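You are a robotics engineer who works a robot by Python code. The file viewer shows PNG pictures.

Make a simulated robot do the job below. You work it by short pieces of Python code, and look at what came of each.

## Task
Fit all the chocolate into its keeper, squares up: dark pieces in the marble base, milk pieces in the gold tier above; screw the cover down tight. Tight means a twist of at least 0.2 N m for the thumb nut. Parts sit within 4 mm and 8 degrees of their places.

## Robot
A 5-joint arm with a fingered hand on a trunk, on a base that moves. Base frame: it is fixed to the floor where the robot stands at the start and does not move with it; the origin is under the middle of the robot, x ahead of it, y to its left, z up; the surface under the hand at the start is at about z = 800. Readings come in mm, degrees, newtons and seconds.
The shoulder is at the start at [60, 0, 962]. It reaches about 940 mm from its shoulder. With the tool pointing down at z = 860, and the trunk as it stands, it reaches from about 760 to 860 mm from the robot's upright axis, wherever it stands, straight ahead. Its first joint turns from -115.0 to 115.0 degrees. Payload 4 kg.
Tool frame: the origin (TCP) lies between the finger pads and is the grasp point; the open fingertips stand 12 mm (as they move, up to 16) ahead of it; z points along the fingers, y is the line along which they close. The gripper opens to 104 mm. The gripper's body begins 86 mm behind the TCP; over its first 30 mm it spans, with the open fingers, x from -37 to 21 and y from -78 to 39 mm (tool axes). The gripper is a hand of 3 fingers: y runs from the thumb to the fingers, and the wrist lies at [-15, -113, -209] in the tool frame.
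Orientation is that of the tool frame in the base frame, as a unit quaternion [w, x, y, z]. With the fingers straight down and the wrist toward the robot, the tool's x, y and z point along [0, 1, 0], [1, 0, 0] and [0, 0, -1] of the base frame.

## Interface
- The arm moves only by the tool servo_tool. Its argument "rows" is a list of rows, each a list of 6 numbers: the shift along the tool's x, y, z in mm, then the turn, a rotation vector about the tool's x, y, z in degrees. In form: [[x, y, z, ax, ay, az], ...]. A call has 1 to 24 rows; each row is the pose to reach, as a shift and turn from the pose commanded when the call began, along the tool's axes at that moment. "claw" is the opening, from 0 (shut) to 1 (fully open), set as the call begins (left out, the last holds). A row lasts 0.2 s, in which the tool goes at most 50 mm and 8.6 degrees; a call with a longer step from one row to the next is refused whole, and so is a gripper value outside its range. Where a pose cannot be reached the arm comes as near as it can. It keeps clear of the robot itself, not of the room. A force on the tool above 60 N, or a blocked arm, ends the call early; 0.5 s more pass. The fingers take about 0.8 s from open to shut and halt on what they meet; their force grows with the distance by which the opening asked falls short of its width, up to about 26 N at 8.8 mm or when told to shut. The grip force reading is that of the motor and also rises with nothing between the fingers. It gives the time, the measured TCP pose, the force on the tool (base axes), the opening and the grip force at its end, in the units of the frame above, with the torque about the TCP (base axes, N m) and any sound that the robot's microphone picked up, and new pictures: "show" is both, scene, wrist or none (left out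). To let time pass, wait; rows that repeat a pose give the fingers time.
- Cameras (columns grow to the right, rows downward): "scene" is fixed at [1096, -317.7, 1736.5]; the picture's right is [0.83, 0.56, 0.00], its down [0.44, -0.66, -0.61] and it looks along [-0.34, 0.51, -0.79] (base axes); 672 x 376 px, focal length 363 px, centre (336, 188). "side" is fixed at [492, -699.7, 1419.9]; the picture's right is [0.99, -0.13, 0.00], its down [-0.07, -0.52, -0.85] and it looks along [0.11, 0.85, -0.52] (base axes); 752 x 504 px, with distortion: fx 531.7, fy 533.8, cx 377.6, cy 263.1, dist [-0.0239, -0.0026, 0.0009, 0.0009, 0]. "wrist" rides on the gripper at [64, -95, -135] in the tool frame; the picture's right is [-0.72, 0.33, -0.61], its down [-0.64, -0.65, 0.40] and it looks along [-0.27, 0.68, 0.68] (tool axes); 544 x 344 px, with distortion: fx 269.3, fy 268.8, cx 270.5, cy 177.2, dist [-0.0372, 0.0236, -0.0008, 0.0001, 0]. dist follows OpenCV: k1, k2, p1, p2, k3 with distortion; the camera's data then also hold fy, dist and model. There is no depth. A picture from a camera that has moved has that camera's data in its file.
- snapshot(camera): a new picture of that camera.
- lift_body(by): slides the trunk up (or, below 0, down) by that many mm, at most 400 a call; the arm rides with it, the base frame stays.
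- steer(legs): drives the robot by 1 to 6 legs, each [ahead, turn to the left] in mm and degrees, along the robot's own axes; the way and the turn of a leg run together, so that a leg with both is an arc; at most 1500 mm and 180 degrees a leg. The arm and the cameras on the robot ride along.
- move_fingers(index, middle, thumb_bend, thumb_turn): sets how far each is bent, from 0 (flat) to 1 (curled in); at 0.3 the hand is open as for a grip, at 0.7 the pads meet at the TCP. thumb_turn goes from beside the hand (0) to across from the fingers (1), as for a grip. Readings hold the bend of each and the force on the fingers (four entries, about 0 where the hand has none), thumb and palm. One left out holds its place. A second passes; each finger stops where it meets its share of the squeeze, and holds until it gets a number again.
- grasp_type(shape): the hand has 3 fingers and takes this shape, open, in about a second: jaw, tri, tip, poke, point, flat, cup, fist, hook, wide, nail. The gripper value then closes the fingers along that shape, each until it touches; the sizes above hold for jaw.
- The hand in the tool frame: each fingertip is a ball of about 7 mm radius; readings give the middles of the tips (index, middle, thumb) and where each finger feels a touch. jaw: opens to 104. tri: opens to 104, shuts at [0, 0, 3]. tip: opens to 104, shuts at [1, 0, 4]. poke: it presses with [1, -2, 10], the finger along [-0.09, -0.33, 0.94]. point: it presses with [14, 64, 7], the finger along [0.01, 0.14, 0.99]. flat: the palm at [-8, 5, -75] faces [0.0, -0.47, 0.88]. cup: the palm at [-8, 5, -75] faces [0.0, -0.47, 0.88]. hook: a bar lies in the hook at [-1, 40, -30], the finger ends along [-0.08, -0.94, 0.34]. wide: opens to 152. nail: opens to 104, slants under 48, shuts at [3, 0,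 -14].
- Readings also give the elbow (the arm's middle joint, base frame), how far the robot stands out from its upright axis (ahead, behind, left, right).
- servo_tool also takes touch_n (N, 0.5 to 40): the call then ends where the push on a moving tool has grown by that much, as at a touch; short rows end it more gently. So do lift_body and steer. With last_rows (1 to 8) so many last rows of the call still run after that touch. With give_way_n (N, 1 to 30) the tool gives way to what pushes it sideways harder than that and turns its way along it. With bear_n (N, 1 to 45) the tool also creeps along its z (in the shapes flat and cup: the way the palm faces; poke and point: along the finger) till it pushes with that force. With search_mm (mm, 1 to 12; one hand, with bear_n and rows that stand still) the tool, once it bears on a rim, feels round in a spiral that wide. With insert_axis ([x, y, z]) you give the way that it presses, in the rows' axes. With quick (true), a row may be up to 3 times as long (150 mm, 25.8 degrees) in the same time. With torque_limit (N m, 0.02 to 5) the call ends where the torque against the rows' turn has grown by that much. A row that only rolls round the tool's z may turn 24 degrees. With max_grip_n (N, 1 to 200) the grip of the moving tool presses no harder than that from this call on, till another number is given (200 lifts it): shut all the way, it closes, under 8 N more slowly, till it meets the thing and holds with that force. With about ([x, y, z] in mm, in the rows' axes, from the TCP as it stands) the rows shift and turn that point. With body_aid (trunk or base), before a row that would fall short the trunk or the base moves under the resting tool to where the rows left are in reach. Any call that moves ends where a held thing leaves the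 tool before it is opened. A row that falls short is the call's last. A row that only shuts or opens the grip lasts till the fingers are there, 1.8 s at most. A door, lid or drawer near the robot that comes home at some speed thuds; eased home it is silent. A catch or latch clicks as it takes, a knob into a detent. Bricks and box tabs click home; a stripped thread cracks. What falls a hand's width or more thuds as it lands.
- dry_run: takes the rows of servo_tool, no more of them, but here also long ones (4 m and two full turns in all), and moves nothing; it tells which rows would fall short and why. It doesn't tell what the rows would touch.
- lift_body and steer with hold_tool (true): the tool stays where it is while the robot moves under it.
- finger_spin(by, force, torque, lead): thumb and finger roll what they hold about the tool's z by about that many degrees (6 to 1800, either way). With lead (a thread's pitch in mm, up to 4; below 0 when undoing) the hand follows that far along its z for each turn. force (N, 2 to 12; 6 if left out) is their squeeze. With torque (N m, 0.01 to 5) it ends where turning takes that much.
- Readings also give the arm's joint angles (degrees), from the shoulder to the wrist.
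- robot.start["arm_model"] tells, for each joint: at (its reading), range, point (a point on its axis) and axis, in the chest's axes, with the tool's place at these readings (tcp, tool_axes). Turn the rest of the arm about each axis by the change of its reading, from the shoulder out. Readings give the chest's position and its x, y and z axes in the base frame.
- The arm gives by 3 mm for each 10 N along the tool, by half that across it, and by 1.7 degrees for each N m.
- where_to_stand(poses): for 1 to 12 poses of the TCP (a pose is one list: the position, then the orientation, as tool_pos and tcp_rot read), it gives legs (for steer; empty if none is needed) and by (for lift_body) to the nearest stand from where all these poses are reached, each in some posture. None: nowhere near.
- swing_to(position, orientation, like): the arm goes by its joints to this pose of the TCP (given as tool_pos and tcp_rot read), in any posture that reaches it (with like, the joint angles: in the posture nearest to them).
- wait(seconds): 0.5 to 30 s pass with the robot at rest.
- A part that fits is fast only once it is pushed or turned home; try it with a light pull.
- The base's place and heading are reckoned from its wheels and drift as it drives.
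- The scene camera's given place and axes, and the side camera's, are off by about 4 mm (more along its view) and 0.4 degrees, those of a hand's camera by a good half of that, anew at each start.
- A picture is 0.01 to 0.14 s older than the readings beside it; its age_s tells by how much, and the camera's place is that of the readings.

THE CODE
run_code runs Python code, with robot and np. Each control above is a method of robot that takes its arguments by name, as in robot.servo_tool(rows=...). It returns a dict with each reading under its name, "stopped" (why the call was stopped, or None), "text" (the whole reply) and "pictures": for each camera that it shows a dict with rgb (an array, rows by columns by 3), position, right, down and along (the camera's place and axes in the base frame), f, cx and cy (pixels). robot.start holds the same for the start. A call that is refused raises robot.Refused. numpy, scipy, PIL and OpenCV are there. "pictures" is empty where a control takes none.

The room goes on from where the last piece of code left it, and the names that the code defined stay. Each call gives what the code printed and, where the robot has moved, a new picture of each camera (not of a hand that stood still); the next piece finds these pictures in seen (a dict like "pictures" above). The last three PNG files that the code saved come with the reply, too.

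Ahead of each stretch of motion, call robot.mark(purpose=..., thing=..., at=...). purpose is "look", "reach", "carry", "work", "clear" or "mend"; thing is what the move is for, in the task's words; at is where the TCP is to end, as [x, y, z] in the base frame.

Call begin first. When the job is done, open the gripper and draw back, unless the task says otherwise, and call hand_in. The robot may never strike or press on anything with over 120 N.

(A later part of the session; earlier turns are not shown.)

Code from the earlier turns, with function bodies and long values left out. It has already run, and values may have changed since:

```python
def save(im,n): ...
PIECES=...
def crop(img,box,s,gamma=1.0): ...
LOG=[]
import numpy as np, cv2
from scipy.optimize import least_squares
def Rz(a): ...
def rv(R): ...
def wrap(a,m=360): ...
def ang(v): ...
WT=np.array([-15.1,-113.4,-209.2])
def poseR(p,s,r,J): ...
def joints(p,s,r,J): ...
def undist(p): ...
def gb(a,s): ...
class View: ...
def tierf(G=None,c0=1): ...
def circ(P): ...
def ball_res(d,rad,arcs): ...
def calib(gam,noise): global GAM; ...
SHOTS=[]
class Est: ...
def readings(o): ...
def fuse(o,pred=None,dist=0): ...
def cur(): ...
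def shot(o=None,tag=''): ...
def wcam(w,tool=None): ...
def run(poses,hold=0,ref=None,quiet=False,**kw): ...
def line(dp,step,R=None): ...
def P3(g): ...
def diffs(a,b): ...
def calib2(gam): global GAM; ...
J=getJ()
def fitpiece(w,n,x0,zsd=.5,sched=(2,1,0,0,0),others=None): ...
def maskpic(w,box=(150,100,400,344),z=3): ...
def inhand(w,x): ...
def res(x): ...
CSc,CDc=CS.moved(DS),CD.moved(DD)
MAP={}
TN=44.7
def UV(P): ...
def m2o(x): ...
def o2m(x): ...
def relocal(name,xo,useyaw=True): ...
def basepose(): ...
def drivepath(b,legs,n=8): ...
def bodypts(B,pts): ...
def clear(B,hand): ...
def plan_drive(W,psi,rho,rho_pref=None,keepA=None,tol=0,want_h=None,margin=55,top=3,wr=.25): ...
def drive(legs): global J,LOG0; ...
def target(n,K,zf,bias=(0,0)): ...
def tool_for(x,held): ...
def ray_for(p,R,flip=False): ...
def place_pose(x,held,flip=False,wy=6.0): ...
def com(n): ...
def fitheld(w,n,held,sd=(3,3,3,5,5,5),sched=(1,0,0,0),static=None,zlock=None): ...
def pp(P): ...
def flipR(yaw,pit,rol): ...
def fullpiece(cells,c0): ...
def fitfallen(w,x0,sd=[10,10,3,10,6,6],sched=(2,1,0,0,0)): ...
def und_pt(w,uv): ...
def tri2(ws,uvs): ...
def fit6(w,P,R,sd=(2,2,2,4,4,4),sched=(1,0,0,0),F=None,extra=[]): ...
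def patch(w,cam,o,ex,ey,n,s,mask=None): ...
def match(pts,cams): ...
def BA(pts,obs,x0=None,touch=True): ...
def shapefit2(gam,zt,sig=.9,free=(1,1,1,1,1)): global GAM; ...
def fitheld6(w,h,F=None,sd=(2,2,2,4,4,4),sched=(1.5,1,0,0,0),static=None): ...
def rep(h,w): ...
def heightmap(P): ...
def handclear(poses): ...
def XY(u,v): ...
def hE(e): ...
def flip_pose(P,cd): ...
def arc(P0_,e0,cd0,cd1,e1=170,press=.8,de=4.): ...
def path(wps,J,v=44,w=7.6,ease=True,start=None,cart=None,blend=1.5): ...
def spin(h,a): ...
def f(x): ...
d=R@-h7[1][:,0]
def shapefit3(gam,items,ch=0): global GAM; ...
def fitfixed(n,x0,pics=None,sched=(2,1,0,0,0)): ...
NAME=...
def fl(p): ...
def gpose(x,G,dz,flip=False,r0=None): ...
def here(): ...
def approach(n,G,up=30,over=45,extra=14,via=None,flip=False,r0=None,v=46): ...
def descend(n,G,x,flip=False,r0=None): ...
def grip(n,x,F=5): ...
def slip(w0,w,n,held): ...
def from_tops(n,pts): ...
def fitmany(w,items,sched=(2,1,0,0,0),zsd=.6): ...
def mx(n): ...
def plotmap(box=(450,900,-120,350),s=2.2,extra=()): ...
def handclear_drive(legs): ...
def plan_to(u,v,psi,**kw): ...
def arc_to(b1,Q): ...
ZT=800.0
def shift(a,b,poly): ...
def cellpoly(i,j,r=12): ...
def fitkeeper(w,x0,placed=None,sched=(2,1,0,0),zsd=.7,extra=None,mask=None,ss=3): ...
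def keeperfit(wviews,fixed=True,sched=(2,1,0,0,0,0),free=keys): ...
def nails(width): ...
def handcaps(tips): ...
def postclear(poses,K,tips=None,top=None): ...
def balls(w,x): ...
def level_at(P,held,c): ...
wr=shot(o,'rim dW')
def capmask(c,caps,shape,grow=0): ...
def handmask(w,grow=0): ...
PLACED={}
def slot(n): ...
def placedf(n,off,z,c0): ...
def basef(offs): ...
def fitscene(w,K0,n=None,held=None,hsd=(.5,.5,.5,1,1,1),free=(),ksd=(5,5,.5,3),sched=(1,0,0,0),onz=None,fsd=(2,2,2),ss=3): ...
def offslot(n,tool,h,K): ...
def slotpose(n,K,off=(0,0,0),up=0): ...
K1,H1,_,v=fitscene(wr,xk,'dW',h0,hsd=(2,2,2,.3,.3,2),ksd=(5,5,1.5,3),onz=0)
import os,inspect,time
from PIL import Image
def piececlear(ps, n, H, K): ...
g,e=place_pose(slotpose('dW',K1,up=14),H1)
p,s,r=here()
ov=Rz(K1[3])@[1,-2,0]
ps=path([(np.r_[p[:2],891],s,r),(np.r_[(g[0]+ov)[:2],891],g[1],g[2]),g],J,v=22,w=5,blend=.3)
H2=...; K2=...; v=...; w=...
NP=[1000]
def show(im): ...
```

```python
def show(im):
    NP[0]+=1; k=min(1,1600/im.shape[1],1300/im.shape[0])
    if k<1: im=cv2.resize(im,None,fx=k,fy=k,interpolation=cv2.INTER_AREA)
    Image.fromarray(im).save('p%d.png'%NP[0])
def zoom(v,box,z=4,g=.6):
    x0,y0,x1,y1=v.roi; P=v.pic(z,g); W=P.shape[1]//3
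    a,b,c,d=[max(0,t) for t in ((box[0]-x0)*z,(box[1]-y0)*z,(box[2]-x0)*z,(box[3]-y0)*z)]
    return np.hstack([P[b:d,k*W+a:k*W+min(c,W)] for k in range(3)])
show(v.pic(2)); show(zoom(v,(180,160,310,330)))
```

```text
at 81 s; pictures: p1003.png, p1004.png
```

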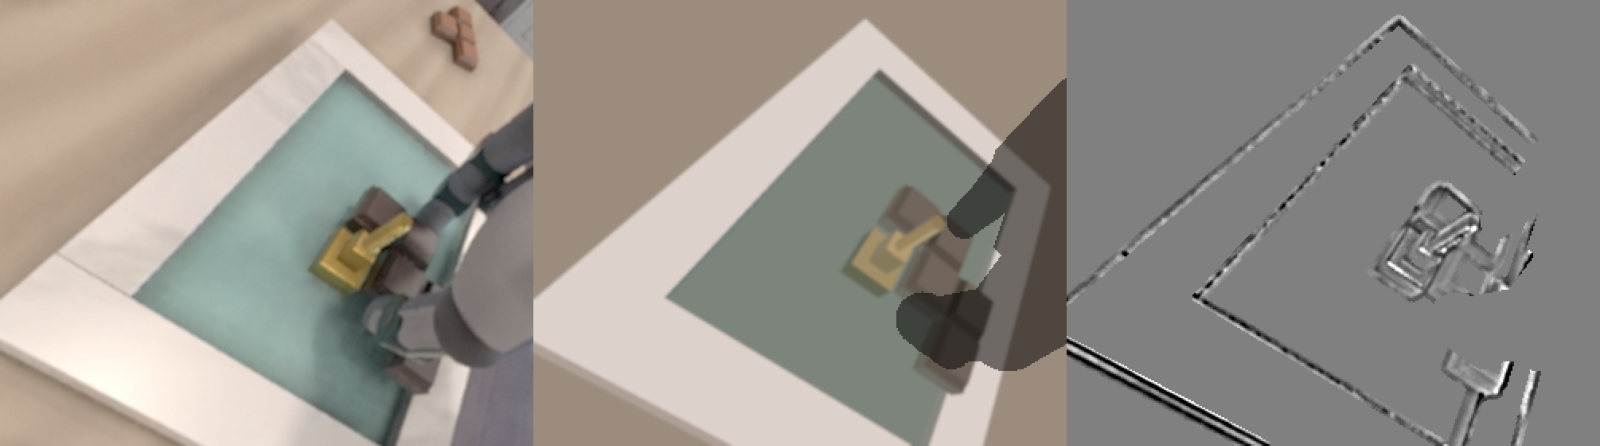

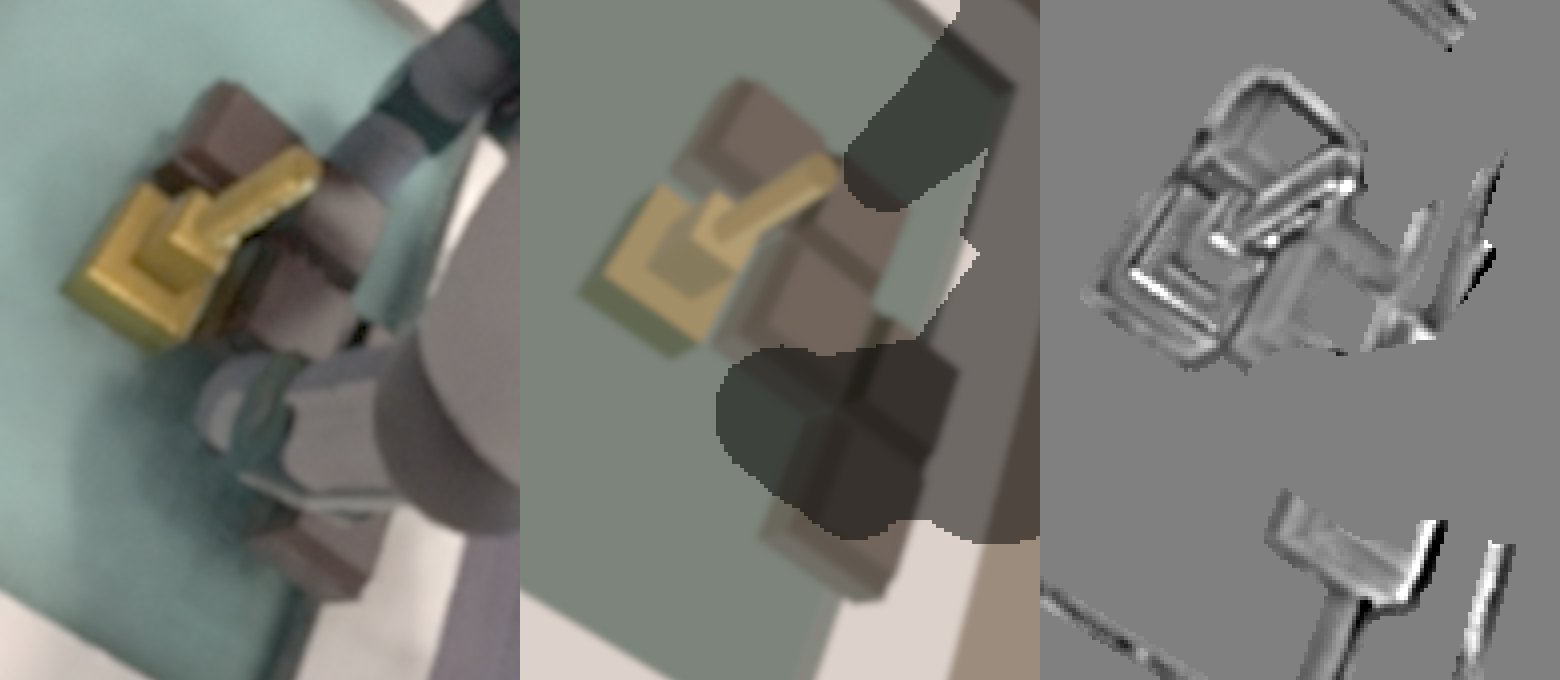

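```python
K3,H3,_,v=fitscene(w,K2,'dW',H2,hsd=(1,1,1,3,3,2),sched=(1,1,0,0,0,0,0,0),ss=4)
show(zoom(v,(180,160,310,330)))
K3b,H3b,_,vb=fitscene(w,K2,'dW',H1,hsd=(.5,.5,.5,1,1,1),sched=(1,1,1,1),ss=4)
```

```text
pocket [698.44   8.76 825.24 -43.04] sd [0.01 0.01 0.02 0.01] rms 6.0
 held moved [ 0.01  0.02 -0.62  1.42  0.66 -0.21] sd [0.13 0.17 0.26 0.73 0.68 0.41]
 off slot (du,dv,dyaw,up,tilt u,v) [-0.63  0.37 -0.65 11.98  2.75  1.32]
pocket [698.4    8.8  825.23 -43.02] sd [0.02 0.01 0.03 0.01] rms 6.0
 held moved [-0.1   0.5  -0.68  0.6   1.35 -0.42] sd [0.14 0.18 0.26 0.67 0.67 0.41]
 off slot (du,dv,dyaw,up,tilt u,v) [-0.8   0.55 -0.25 12.78  1.43  1.45]
at 81 s; pictures: p1005.png
```

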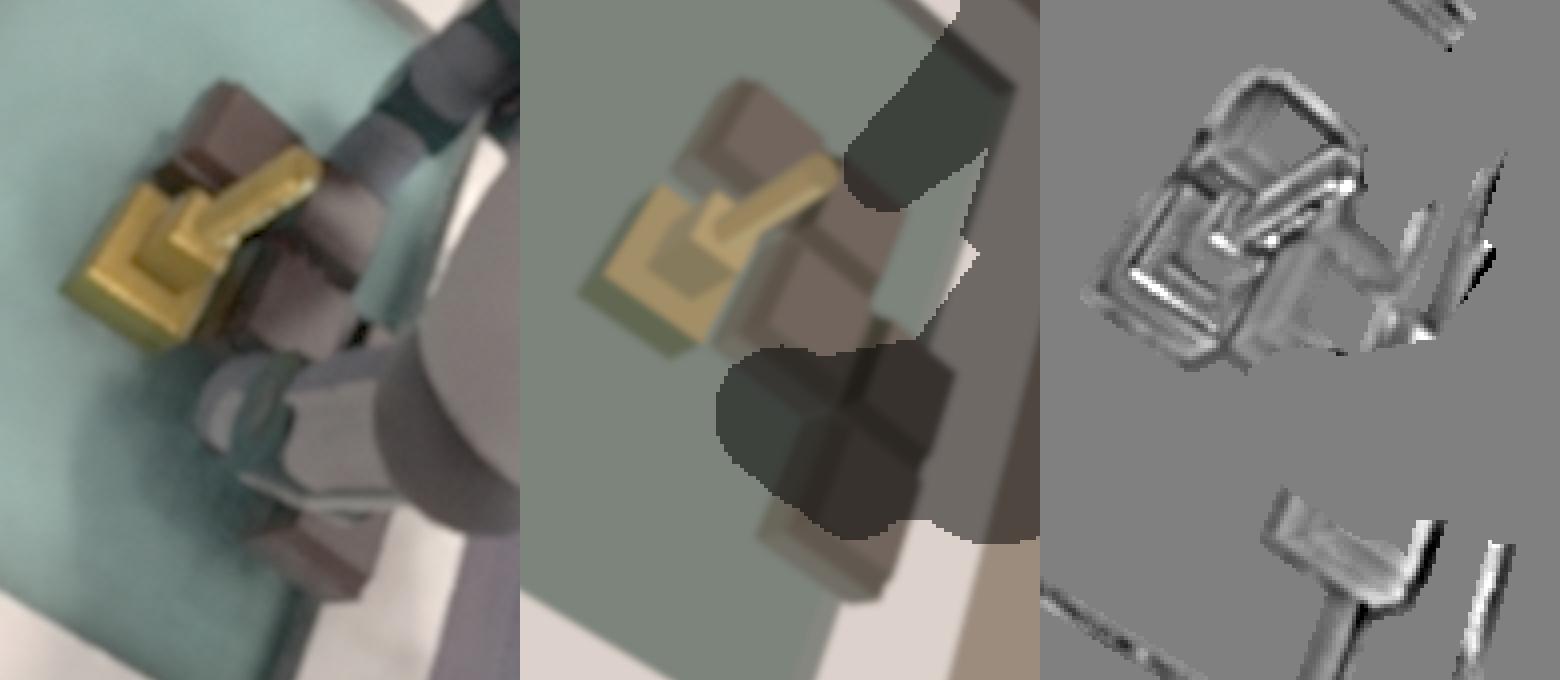

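```python
src='''
TILE=dict(T=16,lam=0.6)
def _lin(s,x,steps,extra=0,jac=True):
    h,w=s.I.shape[:2]; ss=s.ss; lab=s.lab(x); ks=np.nonzero(np.bincount(lab.ravel()))[0]; K=len(ks); lut=np.full(256,K,np.int64); lut[ks]=np.arange(K)
    idx=((np.arange(h*ss)//ss)[:,None]*w+(np.arange(w*ss)//ss)[None,:])*(K+1)
    cov=(np.bincount((idx+lut[lab]).ravel(),minlength=h*w*(K+1)).reshape(h,w,-1)[...,:K]/ss**2).astype(np.float32)
    eg=(cov.max(2)<0.999).astype(np.uint8); k=2*(s.near+int(2*extra))+1
    m=s.mask&(cv2.dilate(eg,cv2.getStructuringElement(cv2.MORPH_ELLIPSE,(k,k)))>0); mf=s.mask.astype(np.float32)
    sg=np.hypot(s.sig,extra); hp=s.hp+2*extra; den=gb(mf,hp)[...,None]+1e-4
    def HP(a):
        a=a.reshape(h,w,-1); return (a-gb(a*mf[...,None],hp).reshape(h,w,-1)/den)[m]
    I=gb(s.I,extra) if extra else s.I; cb=gb(np.ascontiguousarray(cov),sg).reshape(h,w,-1)
    Ah,Ad,Bh,Bd=HP(cb),0.15*cb[m],HP(I),0.15*I[m]
    A=np.vstack([Ah,Ad]); B=np.vstack([Bh,Bd]); n=m.sum(); wv=np.ones(n); c0=np.median(I[m],0)
    for it in range(2):
        ww=np.r_[wv,wv][:,None]; col=c0+np.linalg.solve((A*ww).T@A+0.003*np.eye(K),(A*ww).T@(B-A@np.tile(c0,(K,1))))
        r=(B-A@col)[:n]; e=np.sqrt((r**2).mean(1)); sc=max(1.5,2.5*np.median(e)); wv=1/(1+(e/sc)**2/2)
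    s.col=np.tile(c0,(256,1)).astype(np.float32); s.col[ks]=col
    ys,xs=np.nonzero(m); T=int(TILE['T']*(1+extra*.7)); lam=TILE['lam']*.0225; Ds=[]
    if jac:
        for i,d in enumerate(steps):
            if d==0 or (s.deps is not None and i not in s.deps): continue
            dx=np.zeros(len(x)); dx[i]=d; la,lb=s.lab(x+dx),s.lab(x-dx); ch=la!=lb; ii=idx[ch]
            ka,kb=lut[la[ch]],lut[lb[ch]]; ok=(ka<K)&(kb<K); N=h*w*(K+1)
            dc=((np.bincount(ii[ok]+ka[ok],minlength=N)-np.bincount(ii[ok]+kb[ok],minlength=N)).reshape(h,w,-1)[...,:K]/(ss**2*2*d)).astype(np.float32)
            Ds.append((i,HP(gb(np.ascontiguousarray(dc),sg))))
    outJ=[]; outr=[]; s.model=cb@col; s.res=np.zeros((h,w)); es=[]
    for off in (0,T//2):
        tid=((ys+off)//T)*100+(xs+off)//T; r=np.zeros((n,3)); Jc=np.zeros((n,3,len(x))); tiles=[np.nonzero(tid==t)[0] for t in np.unique(tid)]; wv=np.ones(n); fits=[]
        for it in range(2):
            fits=[]
            for ix in tiles:
                kk=np.nonzero(np.abs(Ah[ix]).max(0)+Ad[ix].max(0)>1e-3)[0]; a=np.vstack([Ah[ix][:,kk],Ad[ix][:,kk]]); b=np.vstack([Bh[ix],Bd[ix]]); ww=np.r_[wv[ix],wv[ix]][:,None]
                md=Ad[ix]@col; g=np.clip((md*Bd[ix]).sum()/((md*md).sum()+1e-6),.3,3); cp=g*col[kk]; Pi=np.linalg.solve((a*ww).T@a+lam*np.eye(len(kk))*10,(a*ww).T)
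                c=cp+Pi@(b-a@cp); r[ix]=(b-a@c)[:len(ix)]; fits.append((kk,c,a,Pi))
            e=np.sqrt((r**2).mean(1)); sc=max(1.5,2.5*np.median(e)); w2=1/(1+(e/sc)**2/2)
            if it==0: wv=w2
        for ix,(kk,c,a,Pi) in zip(tiles,fits):
            if off==0: s.model[ys[ix],xs[ix]]=cb[ys[ix],xs[ix]][:,kk]@c
            for i,Dc in Ds:
                D=Dc[ix][:,kk]@c; Jc[ix,:,i]=D-a[:len(ix)]@(Pi[:,:len(ix)]@D)
        s.res[m]+=r.mean(1)/2; sw=np.sqrt(wv)[:,None]; outJ.append((Jc*sw[...,None]).reshape(n*3,-1)); outr.append((r*sw).ravel()); es.append((e,wv))
    s.m=m; s.rms=np.sqrt(sum((w_*e*e).sum() for e,w_ in es)/sum(w_.sum() for e,w_ in es)); s.cost=np.mean([np.log1p((e/4)**2).mean() for e,_ in es])
    if not jac: return
    k=s.wt/(s.rms*4*1.414)
    return np.vstack(outJ)*k,np.concatenate(outr)*k
if not hasattr(View,'lin0'): View.lin0=View.lin
View.lin=_lin
'''
exec(src); open('vis.py','a').write(src)
t0=time.time(); K3,H3,_,v=fitscene(w,K2,'dW',H1,hsd=(1,1,1,2,2,2),sched=(1,0,0,0,0),ss=4); print(time.time()-t0)
show(v.pic(2)); show(zoom(v,(180,160,310,330)))
```

```text
pocket [698.39   8.82 825.32 -43.  ] sd [0.01 0.01 0.02 0.01] rms 3.9
 held moved [ 0.29  0.07 -1.59  1.61 -0.11 -0.39] sd [0.1  0.11 0.17 0.54 0.49 0.3 ]
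 off slot (du,dv,dyaw,up,tilt u,v) [-0.4   0.14 -0.26 11.77  2.44 -0.01]
8.513782024383545
at 81 s; pictures: p1006.png, p1007.png
```

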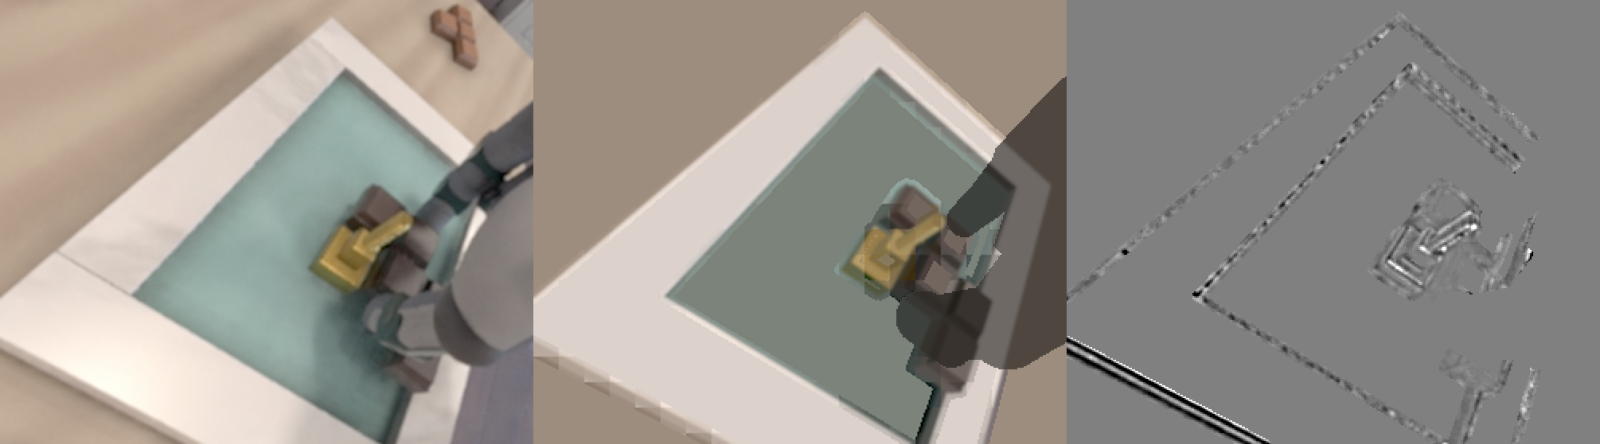

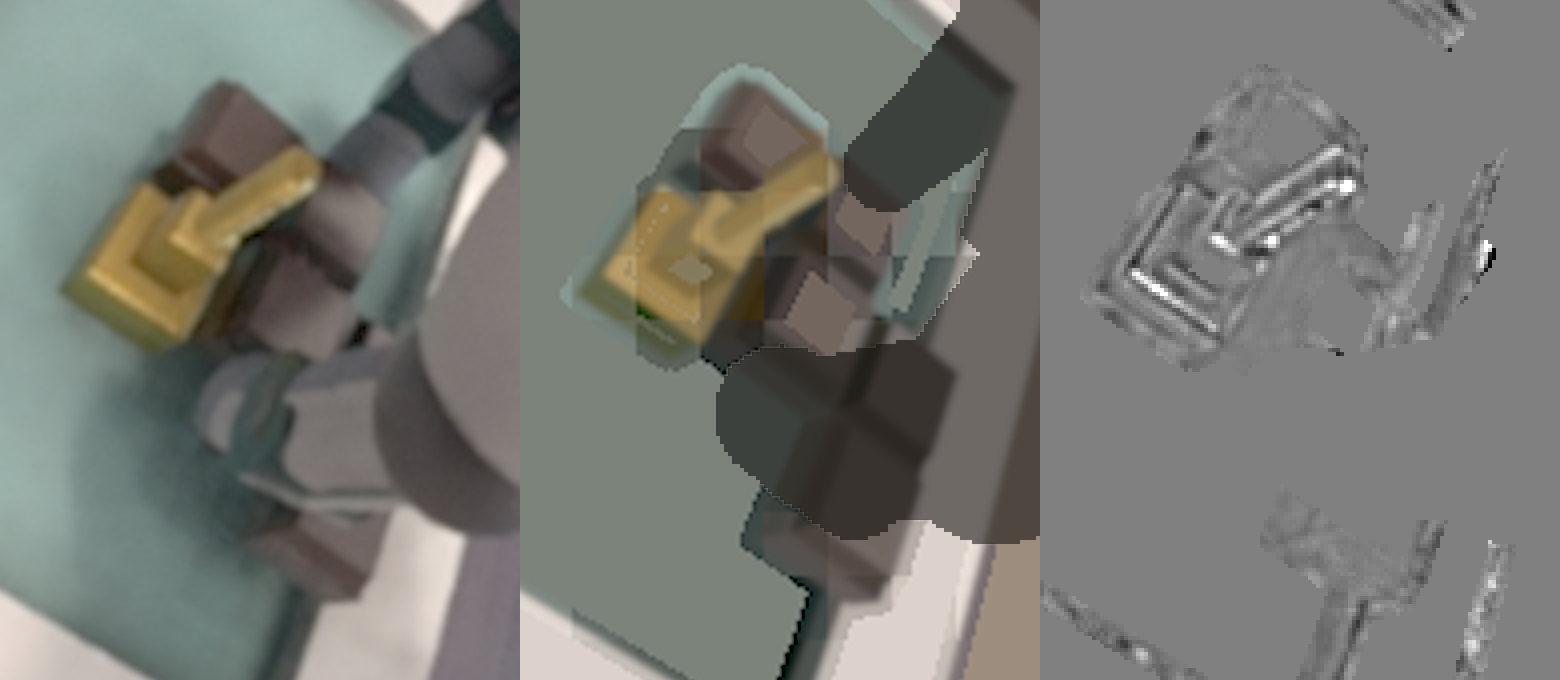

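```python
def corr(n,K,H,off=(0,0,0),up=0,tool=None):
    """tool pose that puts the held piece on its place; keeps the pitch and roll unless the turn is off"""
    p,s,r=here(); x=slotpose(n,K,off,up); Rd=Rz(x[3])
    def f(q):
        R,_=poseR(q[:3],q[3],q[4],J); e=rv(R@H[1]@Rd.T)
        return np.r_[(q[:3]+R@(H[0]+H[1]@H[2])-x[:3]-Rd@H[2])*10,e[0]*.5,e[1]*.5,e[2]*6,(q[3]-s)*.5,(q[4]-r)*.5]
    q=least_squares(f,np.r_[p,s,r]); return (q.x[:3],q.x[3],q.x[4]),q.fun[3:6]/[.5,.5,6]
g,e=corr('dW',K3,H3,off=(0.1,0,0),up=0); print(g,e,here())
p,s,r=here()
ps=[P3((g[0]+[0,0,d],g[1],g[2])) for d in (11.6,9.8,7.5,5,2.8,1.2,0,-.8)]
o=run(ps,touch_n=1.5); w=shot(o,'W down')
K4,H4,_,v=fitscene(w,K3,'dW',H3,hsd=(1,1,1,2,2,2),sched=(1,0,0,0),ss=4); show(zoom(v,(180,160,310,330)))
```

```text
(array([675.50219207,   0.83637448, 831.7231272 ]), np.float64(142.52589634798125), np.float64(1.9318179735283196)) [ 1.50837687 -1.37929279  0.00698882] (array([675.15875544,   1.19599666, 843.51659593]), np.float64(142.49770177801653), 2.286980739537691)
STOP: stopped in row 8: the force on the tool changed by as much as was asked; the commanded pose now lies on the row's line, as far along as the tool got
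t=83.0 at [675.2   0.8 830.8] rd-cmd [array([ 1. ,  0.6, -0.2]), array([-1.6, -0.6, -0. ])] [ 0.18 -0.    0.01] F [-0.6, 0.5, 0.4] w 33.5 grip 4.2
['touch: [[-0.6, 20.2, 4.1], -, [0.7, -19.7, 5.1]]', "stopped in row 8: the force on the tool changed by as much as was asked; the commanded pose now lies on the row's line, as far along as the tool got"]
pocket [698.88   8.94 824.41 -43.07] sd [0.01 0.01 0.02 0.01] rms 3.6
 held moved [-0.21  0.    0.4  -1.94  0.11 -0.61] sd [0.2  0.14 0.25 0.54 0.64 0.4 ]
 off slot (du,dv,dyaw,up,tilt u,v) [-0.58 -0.62 -0.52  0.38  0.24  0.26]
at 83 s; pictures: scene, wrist, side, p1008.png
```

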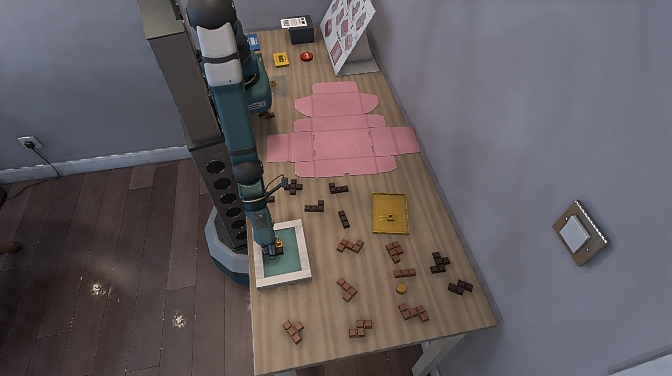

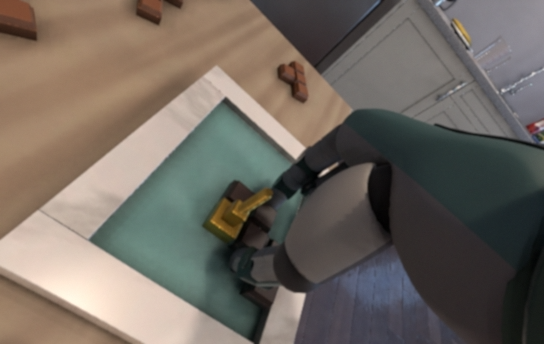

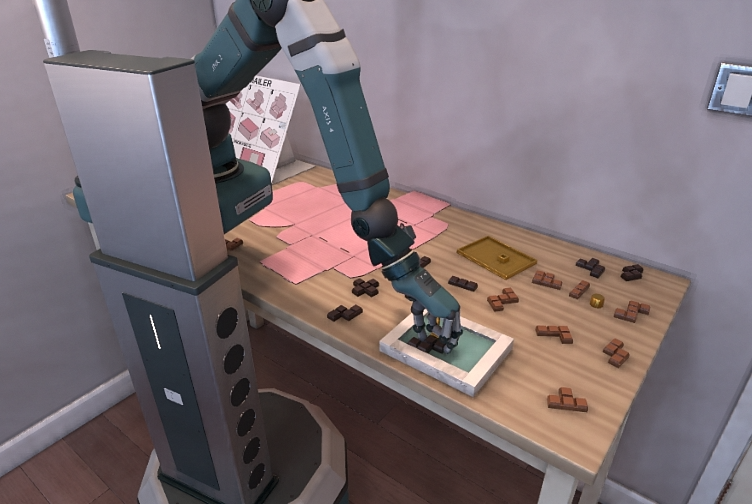

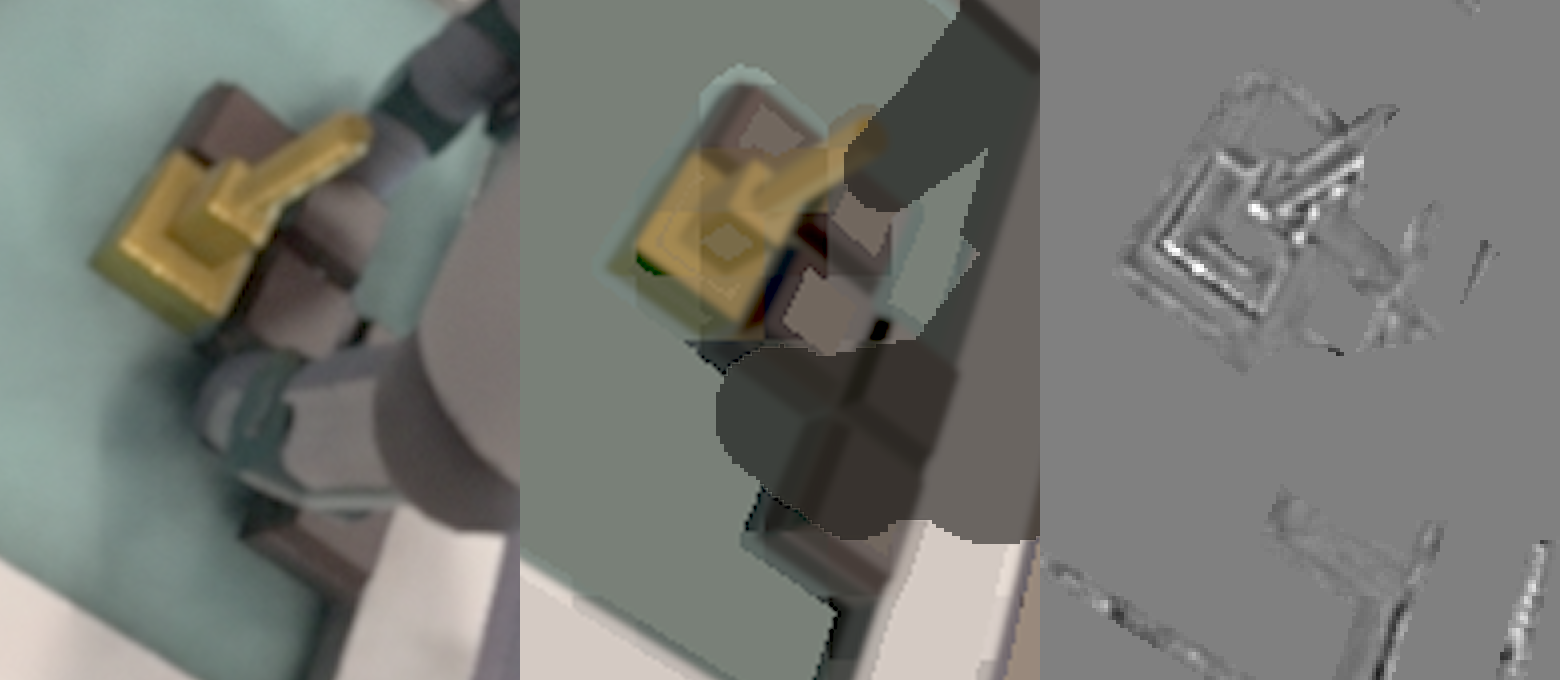

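```python
def ballsH(w,H): return [(H[1].T@(w['tips'][k]-H[0])).round(1) for k in (2,0)]
print([ (i,s['tag']) for i,s in enumerate(SHOTS)][-12:])
Kr,Hr,_,v=fitscene(wr,K1,'dW',H1,hsd=(1,1,1,2,2,2),sched=(1,0,0,0),ss=4)
print('rim',ballsH(wr,Hr),wr['tips']); print('over',ballsH(SHOTS[-2],H3),SHOTS[-2]['tips']); print('down',ballsH(w,H4),w['tips'])
for l in LOG[-12:]: print(l['time_s'],l.get('touch'),l['width'],l['finger_force'],l['force'])
for n in MAP: 
    c=MAP[n][:2]+(Rz(MAP[n][2])@com(n))[:2] if n in PIECES else MAP[n][:2]
    print(n,UV(c).round(),round(MAP[n][2]+45.3,1))
print(UV(o2m(np.r_[J[:2],0])),basepose())
```

```text
Traceback (most recent call last):
  File "code79", line 2, in <module>
    print([ (i,s['tag']) for i,s in enumerate(SHOTS)][-12:])
               ~^^^^^^^
KeyError: 'tag'
at 83 s; pictures: none, as the robot has not moved
```

```python
print([ (i,s.get('tag')) for i,s in enumerate(SHOTS)][-12:])
Kr,Hr,_,v=fitscene(wr,K1,'dW',H1,hsd=(1,1,1,2,2,2),sched=(1,0,0,0),ss=4)
print('rim',ballsH(wr,Hr),wr['tips']); print('over',ballsH(SHOTS[-2],H3),SHOTS[-2]['tips']); print('down',ballsH(w,H4),w['tips'])
for l in LOG[-12:]: print(l['time_s'],l.get('touch'),l['width'],l['finger_force'],l['force'])
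for n in MAP: 
    c=MAP[n][:2]+(Rz(MAP[n][2])@com(n))[:2] if n in PIECES else MAP[n][:2]
    print(n,UV(c).round(),round(MAP[n][2]+45.3,1))
print(UV(o2m(np.r_[J[:2],0])),basepose())
```

```text
[(23, 'over dW'), (24, 'around dW'), (25, 'grip dW'), (26, 'turned dW'), (27, 'pressed dW'), (28, 'lift dW'), (29, 'wait dW'), (30, 'regrip dW'), (31, 'grip dW'), (32, 'rim dW'), (33, 'W over slot'), (34, 'W down')]
pocket [699.55   8.98 825.42 -42.91] sd [0.01 0.02 0.03 0.01] rms 3.3
 held moved [ 0.04 -0.11 -0.37  0.91  0.69  0.08] sd [0.1  0.07 0.16 0.4  0.39 0.19]
 off slot (du,dv,dyaw,up,tilt u,v) [-69.12  55.94   8.63   6.6    0.72   1.07]
rim [array([ 3.7, 19. ,  9.4]), array([53.7, 18.3,  8.3])] [[ -0.2  24.9   4.3]
 [ -8.3  -3.8 -55.5]
 [ -0.5 -25.1   2.1]]
over [array([ 3.5, 18.8, 10.9]), array([53.5, 18.5,  9.1])] [[ -0.2  24.9   4.3]
 [ -8.5  -2.8 -56.2]
 [ -0.5 -25.1   2.1]]
down [array([ 3.7, 18.2, 10.5]), array([53.7, 18.5,  8.9])] [[ -0.2  24.9   4.3]
 [ -8.5  -2.8 -56.2]
 [ -0.5 -25.1   2.1]]
63.6 [[1.1, 18.8, 5.8], None, [1.1, -21.2, 6.0]] 34.0 1.9 [-1.1, 0.2, 1.0]
65.5 [[0.3, 21.1, 7.9], None, [-0.2, -21.6, 3.9]] 36.6 2.3 [-0.4, -1.0, 2.5]
67.1 [[0.5, 19.8, 4.6], None, [0.1, -21.7, 4.5]] 36.5 2.0 [0.2, 0.6, 2.0]
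68.7 [[0.7, 18.2, 4.4], None, [-0.8, -20.1, 5.7]] 34.9 1.9 [0.0, -0.3, -0.4]
71.7 [[0.6, 17.8, 5.2], None, [-0.1, -20.6, 4.7]] 33.0 2.3 [0.7, 0.4, 0.0]
72.2 [[-0.6, 17.0, 5.8], None, [0.1, -19.1, 7.0]] 32.8 2.1 [-0.6, 0.0, 1.1]
74.1 [[2.2, 31.0, 11.6], None, None] 42.7 0.1 [0.2, -0.6, 0.6]
75.0 [[3.6, 30.8, 11.4], None, [3.7, -34.1, 12.3]] 43.6 0.1 [0.5, 0.4, 6.4]
75.7 [[1.4, 26.2, 10.7], None, [2.6, -28.3, 10.5]] 32.5 4.1 [-1.1, 1.2, 6.8]
78.3 [[0.8, 20.1, 4.1], None, [-0.6, -18.9, 3.0]] 33.8 4.5 [0.4, 1.0, 3.7]
80.7 [[0.5, 19.8, 3.6], None, [-0.1, -19.2, 4.4]] 33.7 4.6 [1.0, 0.3, -0.5]
83.0 [[-0.6, 20.2, 4.1], None, [0.7, -19.7, 5.1]] 33.5 4.2 [-0.6, 0.5, 0.4]
dZ [283. 468.] 86.0
dX [262. 561.] 74.0
dL [351. 620.] 80.1
dJ [294. 701.] 89.2
dW [297. 607.] 49.2
dF [604. 928.] 88.6
dS [681. 959.] 54.4
mN [504. 696.] 49.0
mP [544. 816.] 10.7
mI [614. 825.] 86.6
mM [722. 813.] 98.7
mJ [630. 659.] 35.0
mS [735. 672.] 81.2
mT [709. 508.] 28.6
mZ [-111.  500.] 97.4
K [493. 498.] 1.2
tier [415. 840.] 166.4
cover [-274.  521.] 89.3
nut [653. 800.] 45.3
dI [413. 698.] 6.6
[-46.18056587 440.52150421] [247.93477071 292.15615615  57.25971958]
at 83 s; pictures: none, as the robot has not moved
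```

```python
relocal('K',K4[[0,1,3]])
def uvof(n): return UV(MAP[n][:2]+(Rz(MAP[n][2])@com(n))[:2])
def slotuv(n): K=MAP['K']; return UV(K[:2]+(Rz(K[2])@np.r_[slot(n)[1],0])[:2])
def Aof(d): return -np.degrees(np.arctan2(d[...,0],d[...,1]))
def search(costfn,margin=50,top=4,firsts=None,hand=None,seconds=None):
    """one or two legs; costfn(J uv, heading A) -> extra cost (inf where it does not do)"""
    b=basepose(); p,_=cur(); hand=(Rz(-b[2])@np.r_[o2m(np.r_[p[:2],0])[:2]-b[:2],0])[:2] if hand is None else hand; out=[]
    firsts=firsts or [None]+[(d,t) for d in (-500,-400,-300,-240,-180,-120,-60,0,60,120,200,300,400) for t in range(-90,91,10) if (d,t)!=(0,0)]
    D,T=[a.ravel() for a in np.meshgrid(*(seconds or (np.arange(-900,901,10.),np.arange(-100,101,2.))))]
    for f in firsts:
        b1=b if f is None else drivepath(b,[f],1)[-1]; th=np.radians(T); c=D*np.sinc(th/2/np.pi); a=np.radians(b1[2])+th/2; h=b1[2]+T
        Ju=UV(np.c_[b1[0]+c*np.cos(a)+60*np.cos(np.radians(h)),b1[1]+c*np.sin(a)+60*np.sin(np.radians(h))])
        cost=costfn(Ju,wrap(h-TN))+np.hypot(D,3.5*T)+(0 if f is None else np.hypot(f[0],3.5*f[1])+120)
        for i in np.argsort(cost)[:25]:
            if np.isfinite(cost[i]): out.append((cost[i],([] if f is None else [f])+[(D[i],T[i])],Ju[i],wrap(h[i]-TN)))
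    out.sort(key=lambda t:t[0]); good=[]
    for c,legs,Ju,h in out:
        m=clear(drivepath(b,legs)[1:],hand)
        if min(m)>=margin:
            good.append([[float(a) for a in l] for l in legs]); print('cost %d'%c,good[-1],'J',Ju.round(),'heading A %.0f'%h,'margins',np.round(m))
            if len(good)>=top: break
    return good[0] if good else None
def cS(Ju,h):
    a,b=uvof('dS')-Ju,slotuv('dS')-Ju; ra,rb=np.linalg.norm(a,axis=1),np.linalg.norm(b,axis=1)
    ok=(ra<772)&(rb>388)&(abs(Aof(a)-h)<104)&(abs(Aof(b)-h)<104)&(Ju[:,1]<500)
    return np.where(ok,8*abs(Aof(b)-Aof(a)+53),np.inf)
print(uvof('dS'),slotuv('dS'),clear(basepose()[None],(0,0)))
legs=search(cS,top=8)
# which row of the S to pinch: gap to the post
Jt=np.r_[m2o(np.r_[XY(88,485),0])[:2],J[2]]; J0=J.copy(); J=Jt
x=slotpose('dS',K4)
for G in (((-16.5,1.5),(35.7,1.5)),((3.5,19),(55.7,19))):
    g,wd,ph=gpose(x,G,.5); print(G,'tilt',ph.round(1),joints(*g,J).round(),postclear([P3(g)],K4),np.linalg.norm((g[0]-J)[:2]))
J=J0
```

```text
[681.02623065 958.97968324] [472.74012019 527.56364541] (np.float64(83.22324093652787), np.float64(397.35160636220337), np.float64(368.72432242965385))
cost 1092 [[-240.0, -90.0], [330.0, 68.0]] J [ 75. 484.] heading A -9 margins [ 50. 282. 626.]
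cost 1129 [[-300.0, -80.0], [380.0, 56.0]] J [ 84. 477.] heading A -11 margins [ 50. 271. 642.]
cost 1132 [[-300.0, -80.0], [380.0, 58.0]] J [ 76. 481.] heading A -9 margins [ 54. 271. 642.]
cost 1141 [[-300.0, -80.0], [390.0, 62.0]] J [ 66. 495.] heading A -5 margins [ 52. 271. 624.]
cost 1176 [[-300.0, -90.0], [380.0, 66.0]] J [ 86. 469.] heading A -11 margins [ 59. 253. 597.]
cost 1181 [[-300.0, -90.0], [390.0, 68.0]] J [ 85. 480.] heading A -9 margins [ 55. 253. 597.]
cost 1184 [[-300.0, -90.0], [390.0, 70.0]] J [ 77. 483.] heading A -7 margins [ 57. 253. 597.]
cost 1187 [[-300.0, -90.0], [400.0, 70.0]] J [ 83. 490.] heading A -7 margins [ 50. 253. 597.]
((-16.5, 1.5), (35.7, 1.5)) tilt 1.2 [-42.  34. 145. -36.   2.] (-2.5, 'pose', 0, 'part', 7) 376.4331152573089
((3.5, 19), (55.7, 19)) tilt 2.9 [-39.  34. 142. -33.   5.] (17.1, 'pose', 0, 'part', 7) 397.89946755865725
at 83 s; pictures: none, as the robot has not moved
```

```python
GS=((3.5,19),(55.7,19))
def gripuv(n,G,placed=False):
    if placed:
        t=target(n,MAP['K'],0); x=t[[0,1,3]]
    else: x=MAP[n]
    t,i=[x[:2]+(Rz(x[2])@np.r_[a,0])[:2] for a in G]; return UV((t+i)/2),wrap(ang(i-t)-TN)
print(gripuv('dS',GS),gripuv('dS',GS,True))
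def cS(Ju,h):
    a,b=gripuv('dS',GS)[0]-Ju,gripuv('dS',GS,True)[0]-Ju; ra,rb=np.linalg.norm(a,axis=1),np.linalg.norm(b,axis=1)
    ok=(ra<780)&(rb>385)&(abs(Aof(a)-h)<104)&(abs(Aof(b)-h)<104)&(Ju[:,1]<500)
    return np.where(ok,3*abs(Aof(b)-Aof(a)+53),np.inf)
legs=search(cS,top=6,margin=48,firsts=[(d,t) for d in range(-400,1,40) for t in range(-90,91,5)],seconds=(np.arange(0,601,5.),np.arange(-90,91,1.)))
Jt=np.r_[m2o(np.r_[XY(75,480),0])[:2],J[2]]; J0=J.copy(); J=Jt
m=m2o(MAP['dS']); g,wd,ph=gpose(np.r_[m[:2],ZT,m[2]],GS,0); print(ph,joints(*g,J),np.linalg.norm((g[0]-J)[:2]),np.linalg.norm(P3(g)[0]+P3(g)[1]@WT-J)); J=J0
print(CSc.onz([[10,247]],0),UV(CSc.onz([[10,247]],0)))
```

```text
(array([679.30561227, 972.02573523]), np.float64(-35.63912382371268)) (array([482.14953298, 536.76271879]), np.float64(-88.80000000000001))
cost 972 [[-240.0, -90.0], [320.0, 63.0]] J [ 85. 469.] heading A -14 margins [ 49. 282. 626.]
cost 976 [[-320.0, -65.0], [375.0, 34.0]] J [ 97. 455.] heading A -18 margins [ 49. 295. 628.]
cost 977 [[-280.0, -80.0], [350.0, 51.0]] J [ 92. 462.] heading A -16 margins [ 48. 279. 640.]
cost 978 [[-280.0, -80.0], [350.0, 52.0]] J [ 88. 464.] heading A -15 margins [ 50. 279. 640.]
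cost 982 [[-320.0, -65.0], [380.0, 37.0]] J [ 88. 464.] heading A -15 margins [ 50. 295. 628.]
cost 982 [[-360.0, -45.0], [395.0, 11.0]] J [107. 443.] heading A -21 margins [ 49. 296. 610.]
-11.692107925560267 [ -5.25694273  76.98651298  43.94631973  20.43227222 -19.08495104] 779.4725011499224 671.660449765364
[[-864.46800214 -499.15907389   -0.        ]] [[-253.26020636 -965.56924954]]
at 83 s; pictures: none, as the robot has not moved
```

```python
p,s,r=here()
o=run([P3((p+Rz(K4[3])@[.5,.35,0],s,r))])
robot.mark(purpose='clear',thing=NAME['dW'],at=fl(p+[0,0,65]))
o=run([cur()],claw=45/104); w=shot(o,'W let go')
PLACED['dW']=np.zeros(3); del MAP['dW']
K5,_,offs,v=fitscene(w,K4,free=['dW'],sched=(1,0,0,0),ss=4); show(zoom(v,(180,160,310,330)))
```

```text
t=83.9 at [675.5   0.5 831.2] rd-cmd [array([ 0.9, -0.1,  0.8]), array([-2.1, -0.9,  1. ])] [ 0.02 -0.03  0.02] F [-0.4, 0.7, 1.3] w 33.5 grip 4.1
['touch: [[-0.5, 19.6, 3.3], -, [0.8, -20.3, 5.7]]']
t=85.1 at [675.4   0.3 831.4] rd-cmd [array([1.1, 0. , 0.3]), array([-1.8, -0.8,  0.6])] [-0.02 -0.02  0.01] F [0.7, 0.2, -0.7] w 44.1 grip 0.1
['mean force: [-0.34, 0.29, -0.05]']
pocket [698.8    9.02 824.63 -43.1 ] sd [0.01 0.01 0.02 0.01] rms 4.0
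  dW [ 0.44 -1.14 -0.25] sd [0.08 0.06 0.12]
at 85 s; pictures: scene, wrist, side, p1009.png
```

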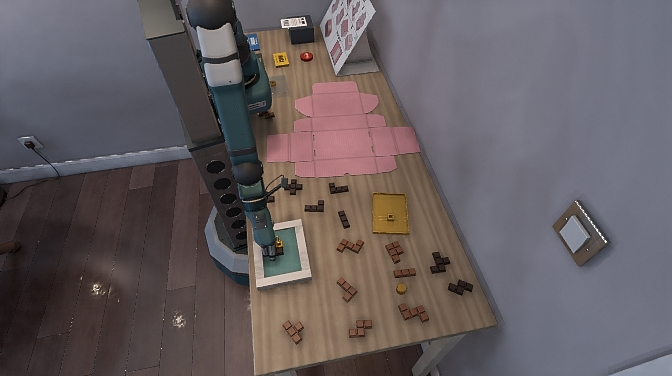

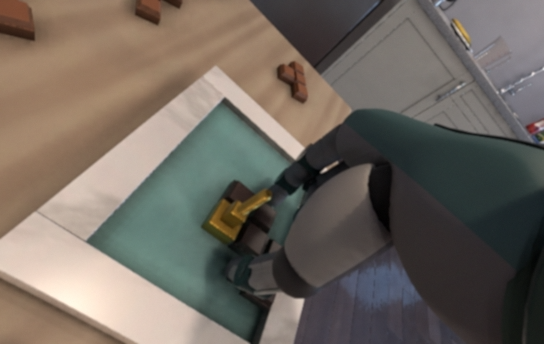

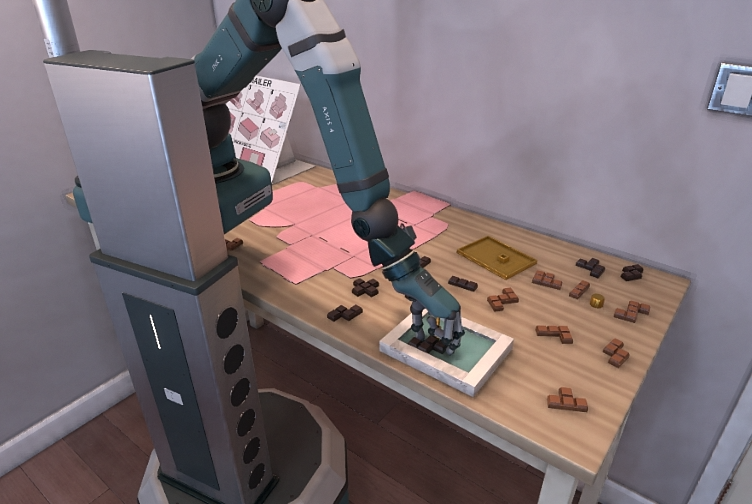

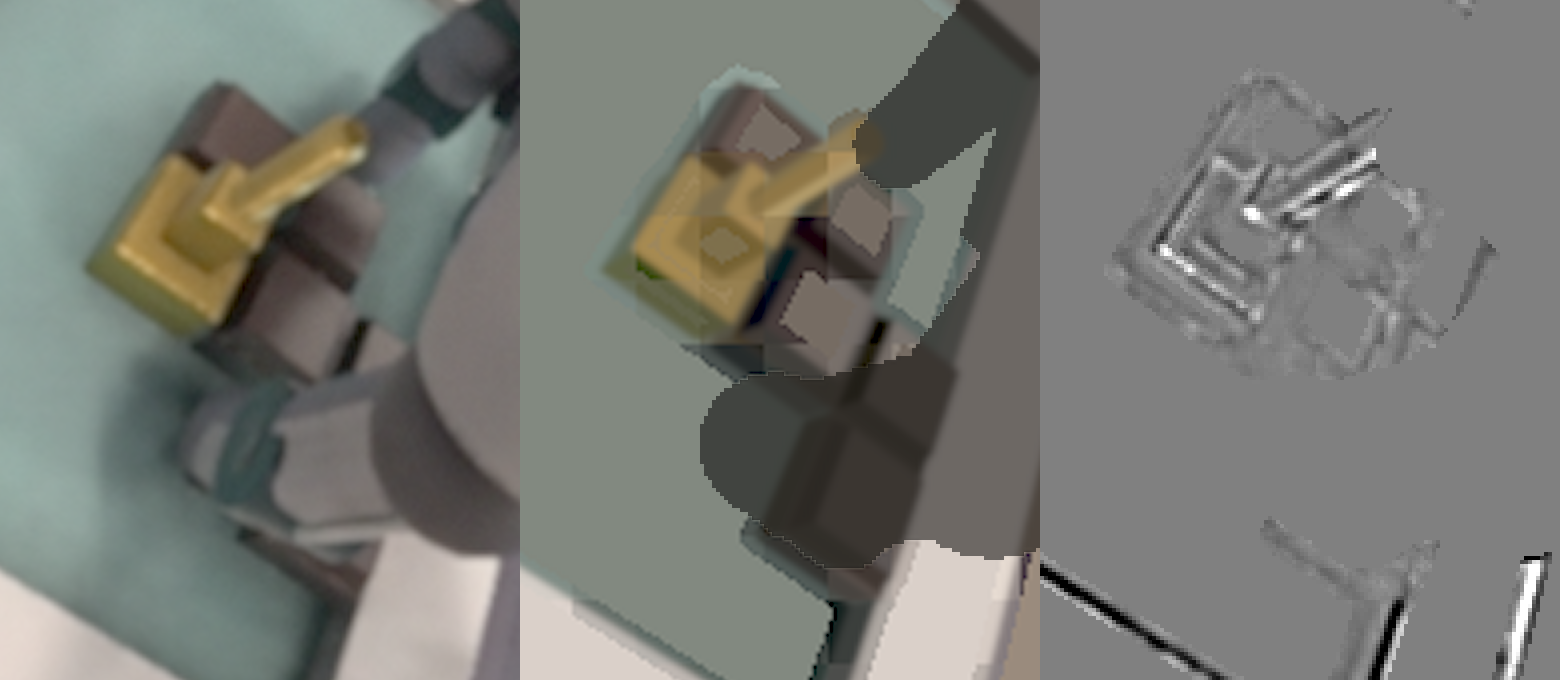

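```python
K5,_,offs,v=fitscene(w,K5,free=['dW'],sched=(1,1,0,0,0,0),ss=4,ksd=(5,5,3,3),fsd=(2,2,2,1)); show(v.pic(2))
d=np.clip(128+3*(undist(SHOTS[-1])-undist(SHOTS[-2])),0,255).astype(np.uint8); show(cv2.resize(d,None,fx=2,fy=2)); print(w['age_s'] if 'age_s' in w else w.keys())
```

```text
Traceback (most recent call last):
  File "code84", line 1, in <module>
    K5,_,offs,v=fitscene(w,K5,free=['dW'],sched=(1,1,0,0,0,0),ss=4,ksd=(5,5,3,3),fsd=(2,2,2,1)); show(v.pic(2))
                ~~~~~~~~^^^^^^^^^^^^^^^^^^^^^^^^^^^^^^^^^^^^^^^^^^^^^^^^^^^^^^^^^^^^^^^^^^^^^^^
IndexError: index 4 is out of bounds for axis 0 with size 4
at 85 s; pictures: none, as the robot has not moved
```

```python
K5,_,offs,v=fitscene(w,K5,free=['dW'],sched=(1,1,0,0,0,0),ss=4,ksd=(5,5,3,3),fsd=(2,2,2,1,2,2)); show(v.pic(2))
d=np.clip(128+3*(undist(SHOTS[-1])-undist(SHOTS[-2])),0,255).astype(np.uint8); show(cv2.resize(d,None,fx=2,fy=2)); print(w['age_s'] if 'age_s' in w else w.keys())
```

```text
pocket [698.8    9.02 824.62 -43.1 ] sd [0.01 0.01 0.02 0.01] rms 4.0
  dW [-0.35 -0.66 -1.03  1.06 -0.47  0.63] sd [0.22 0.14 0.37 0.28 0.58 0.56]
0.032
at 85 s; pictures: p1010.png, p1011.png
```

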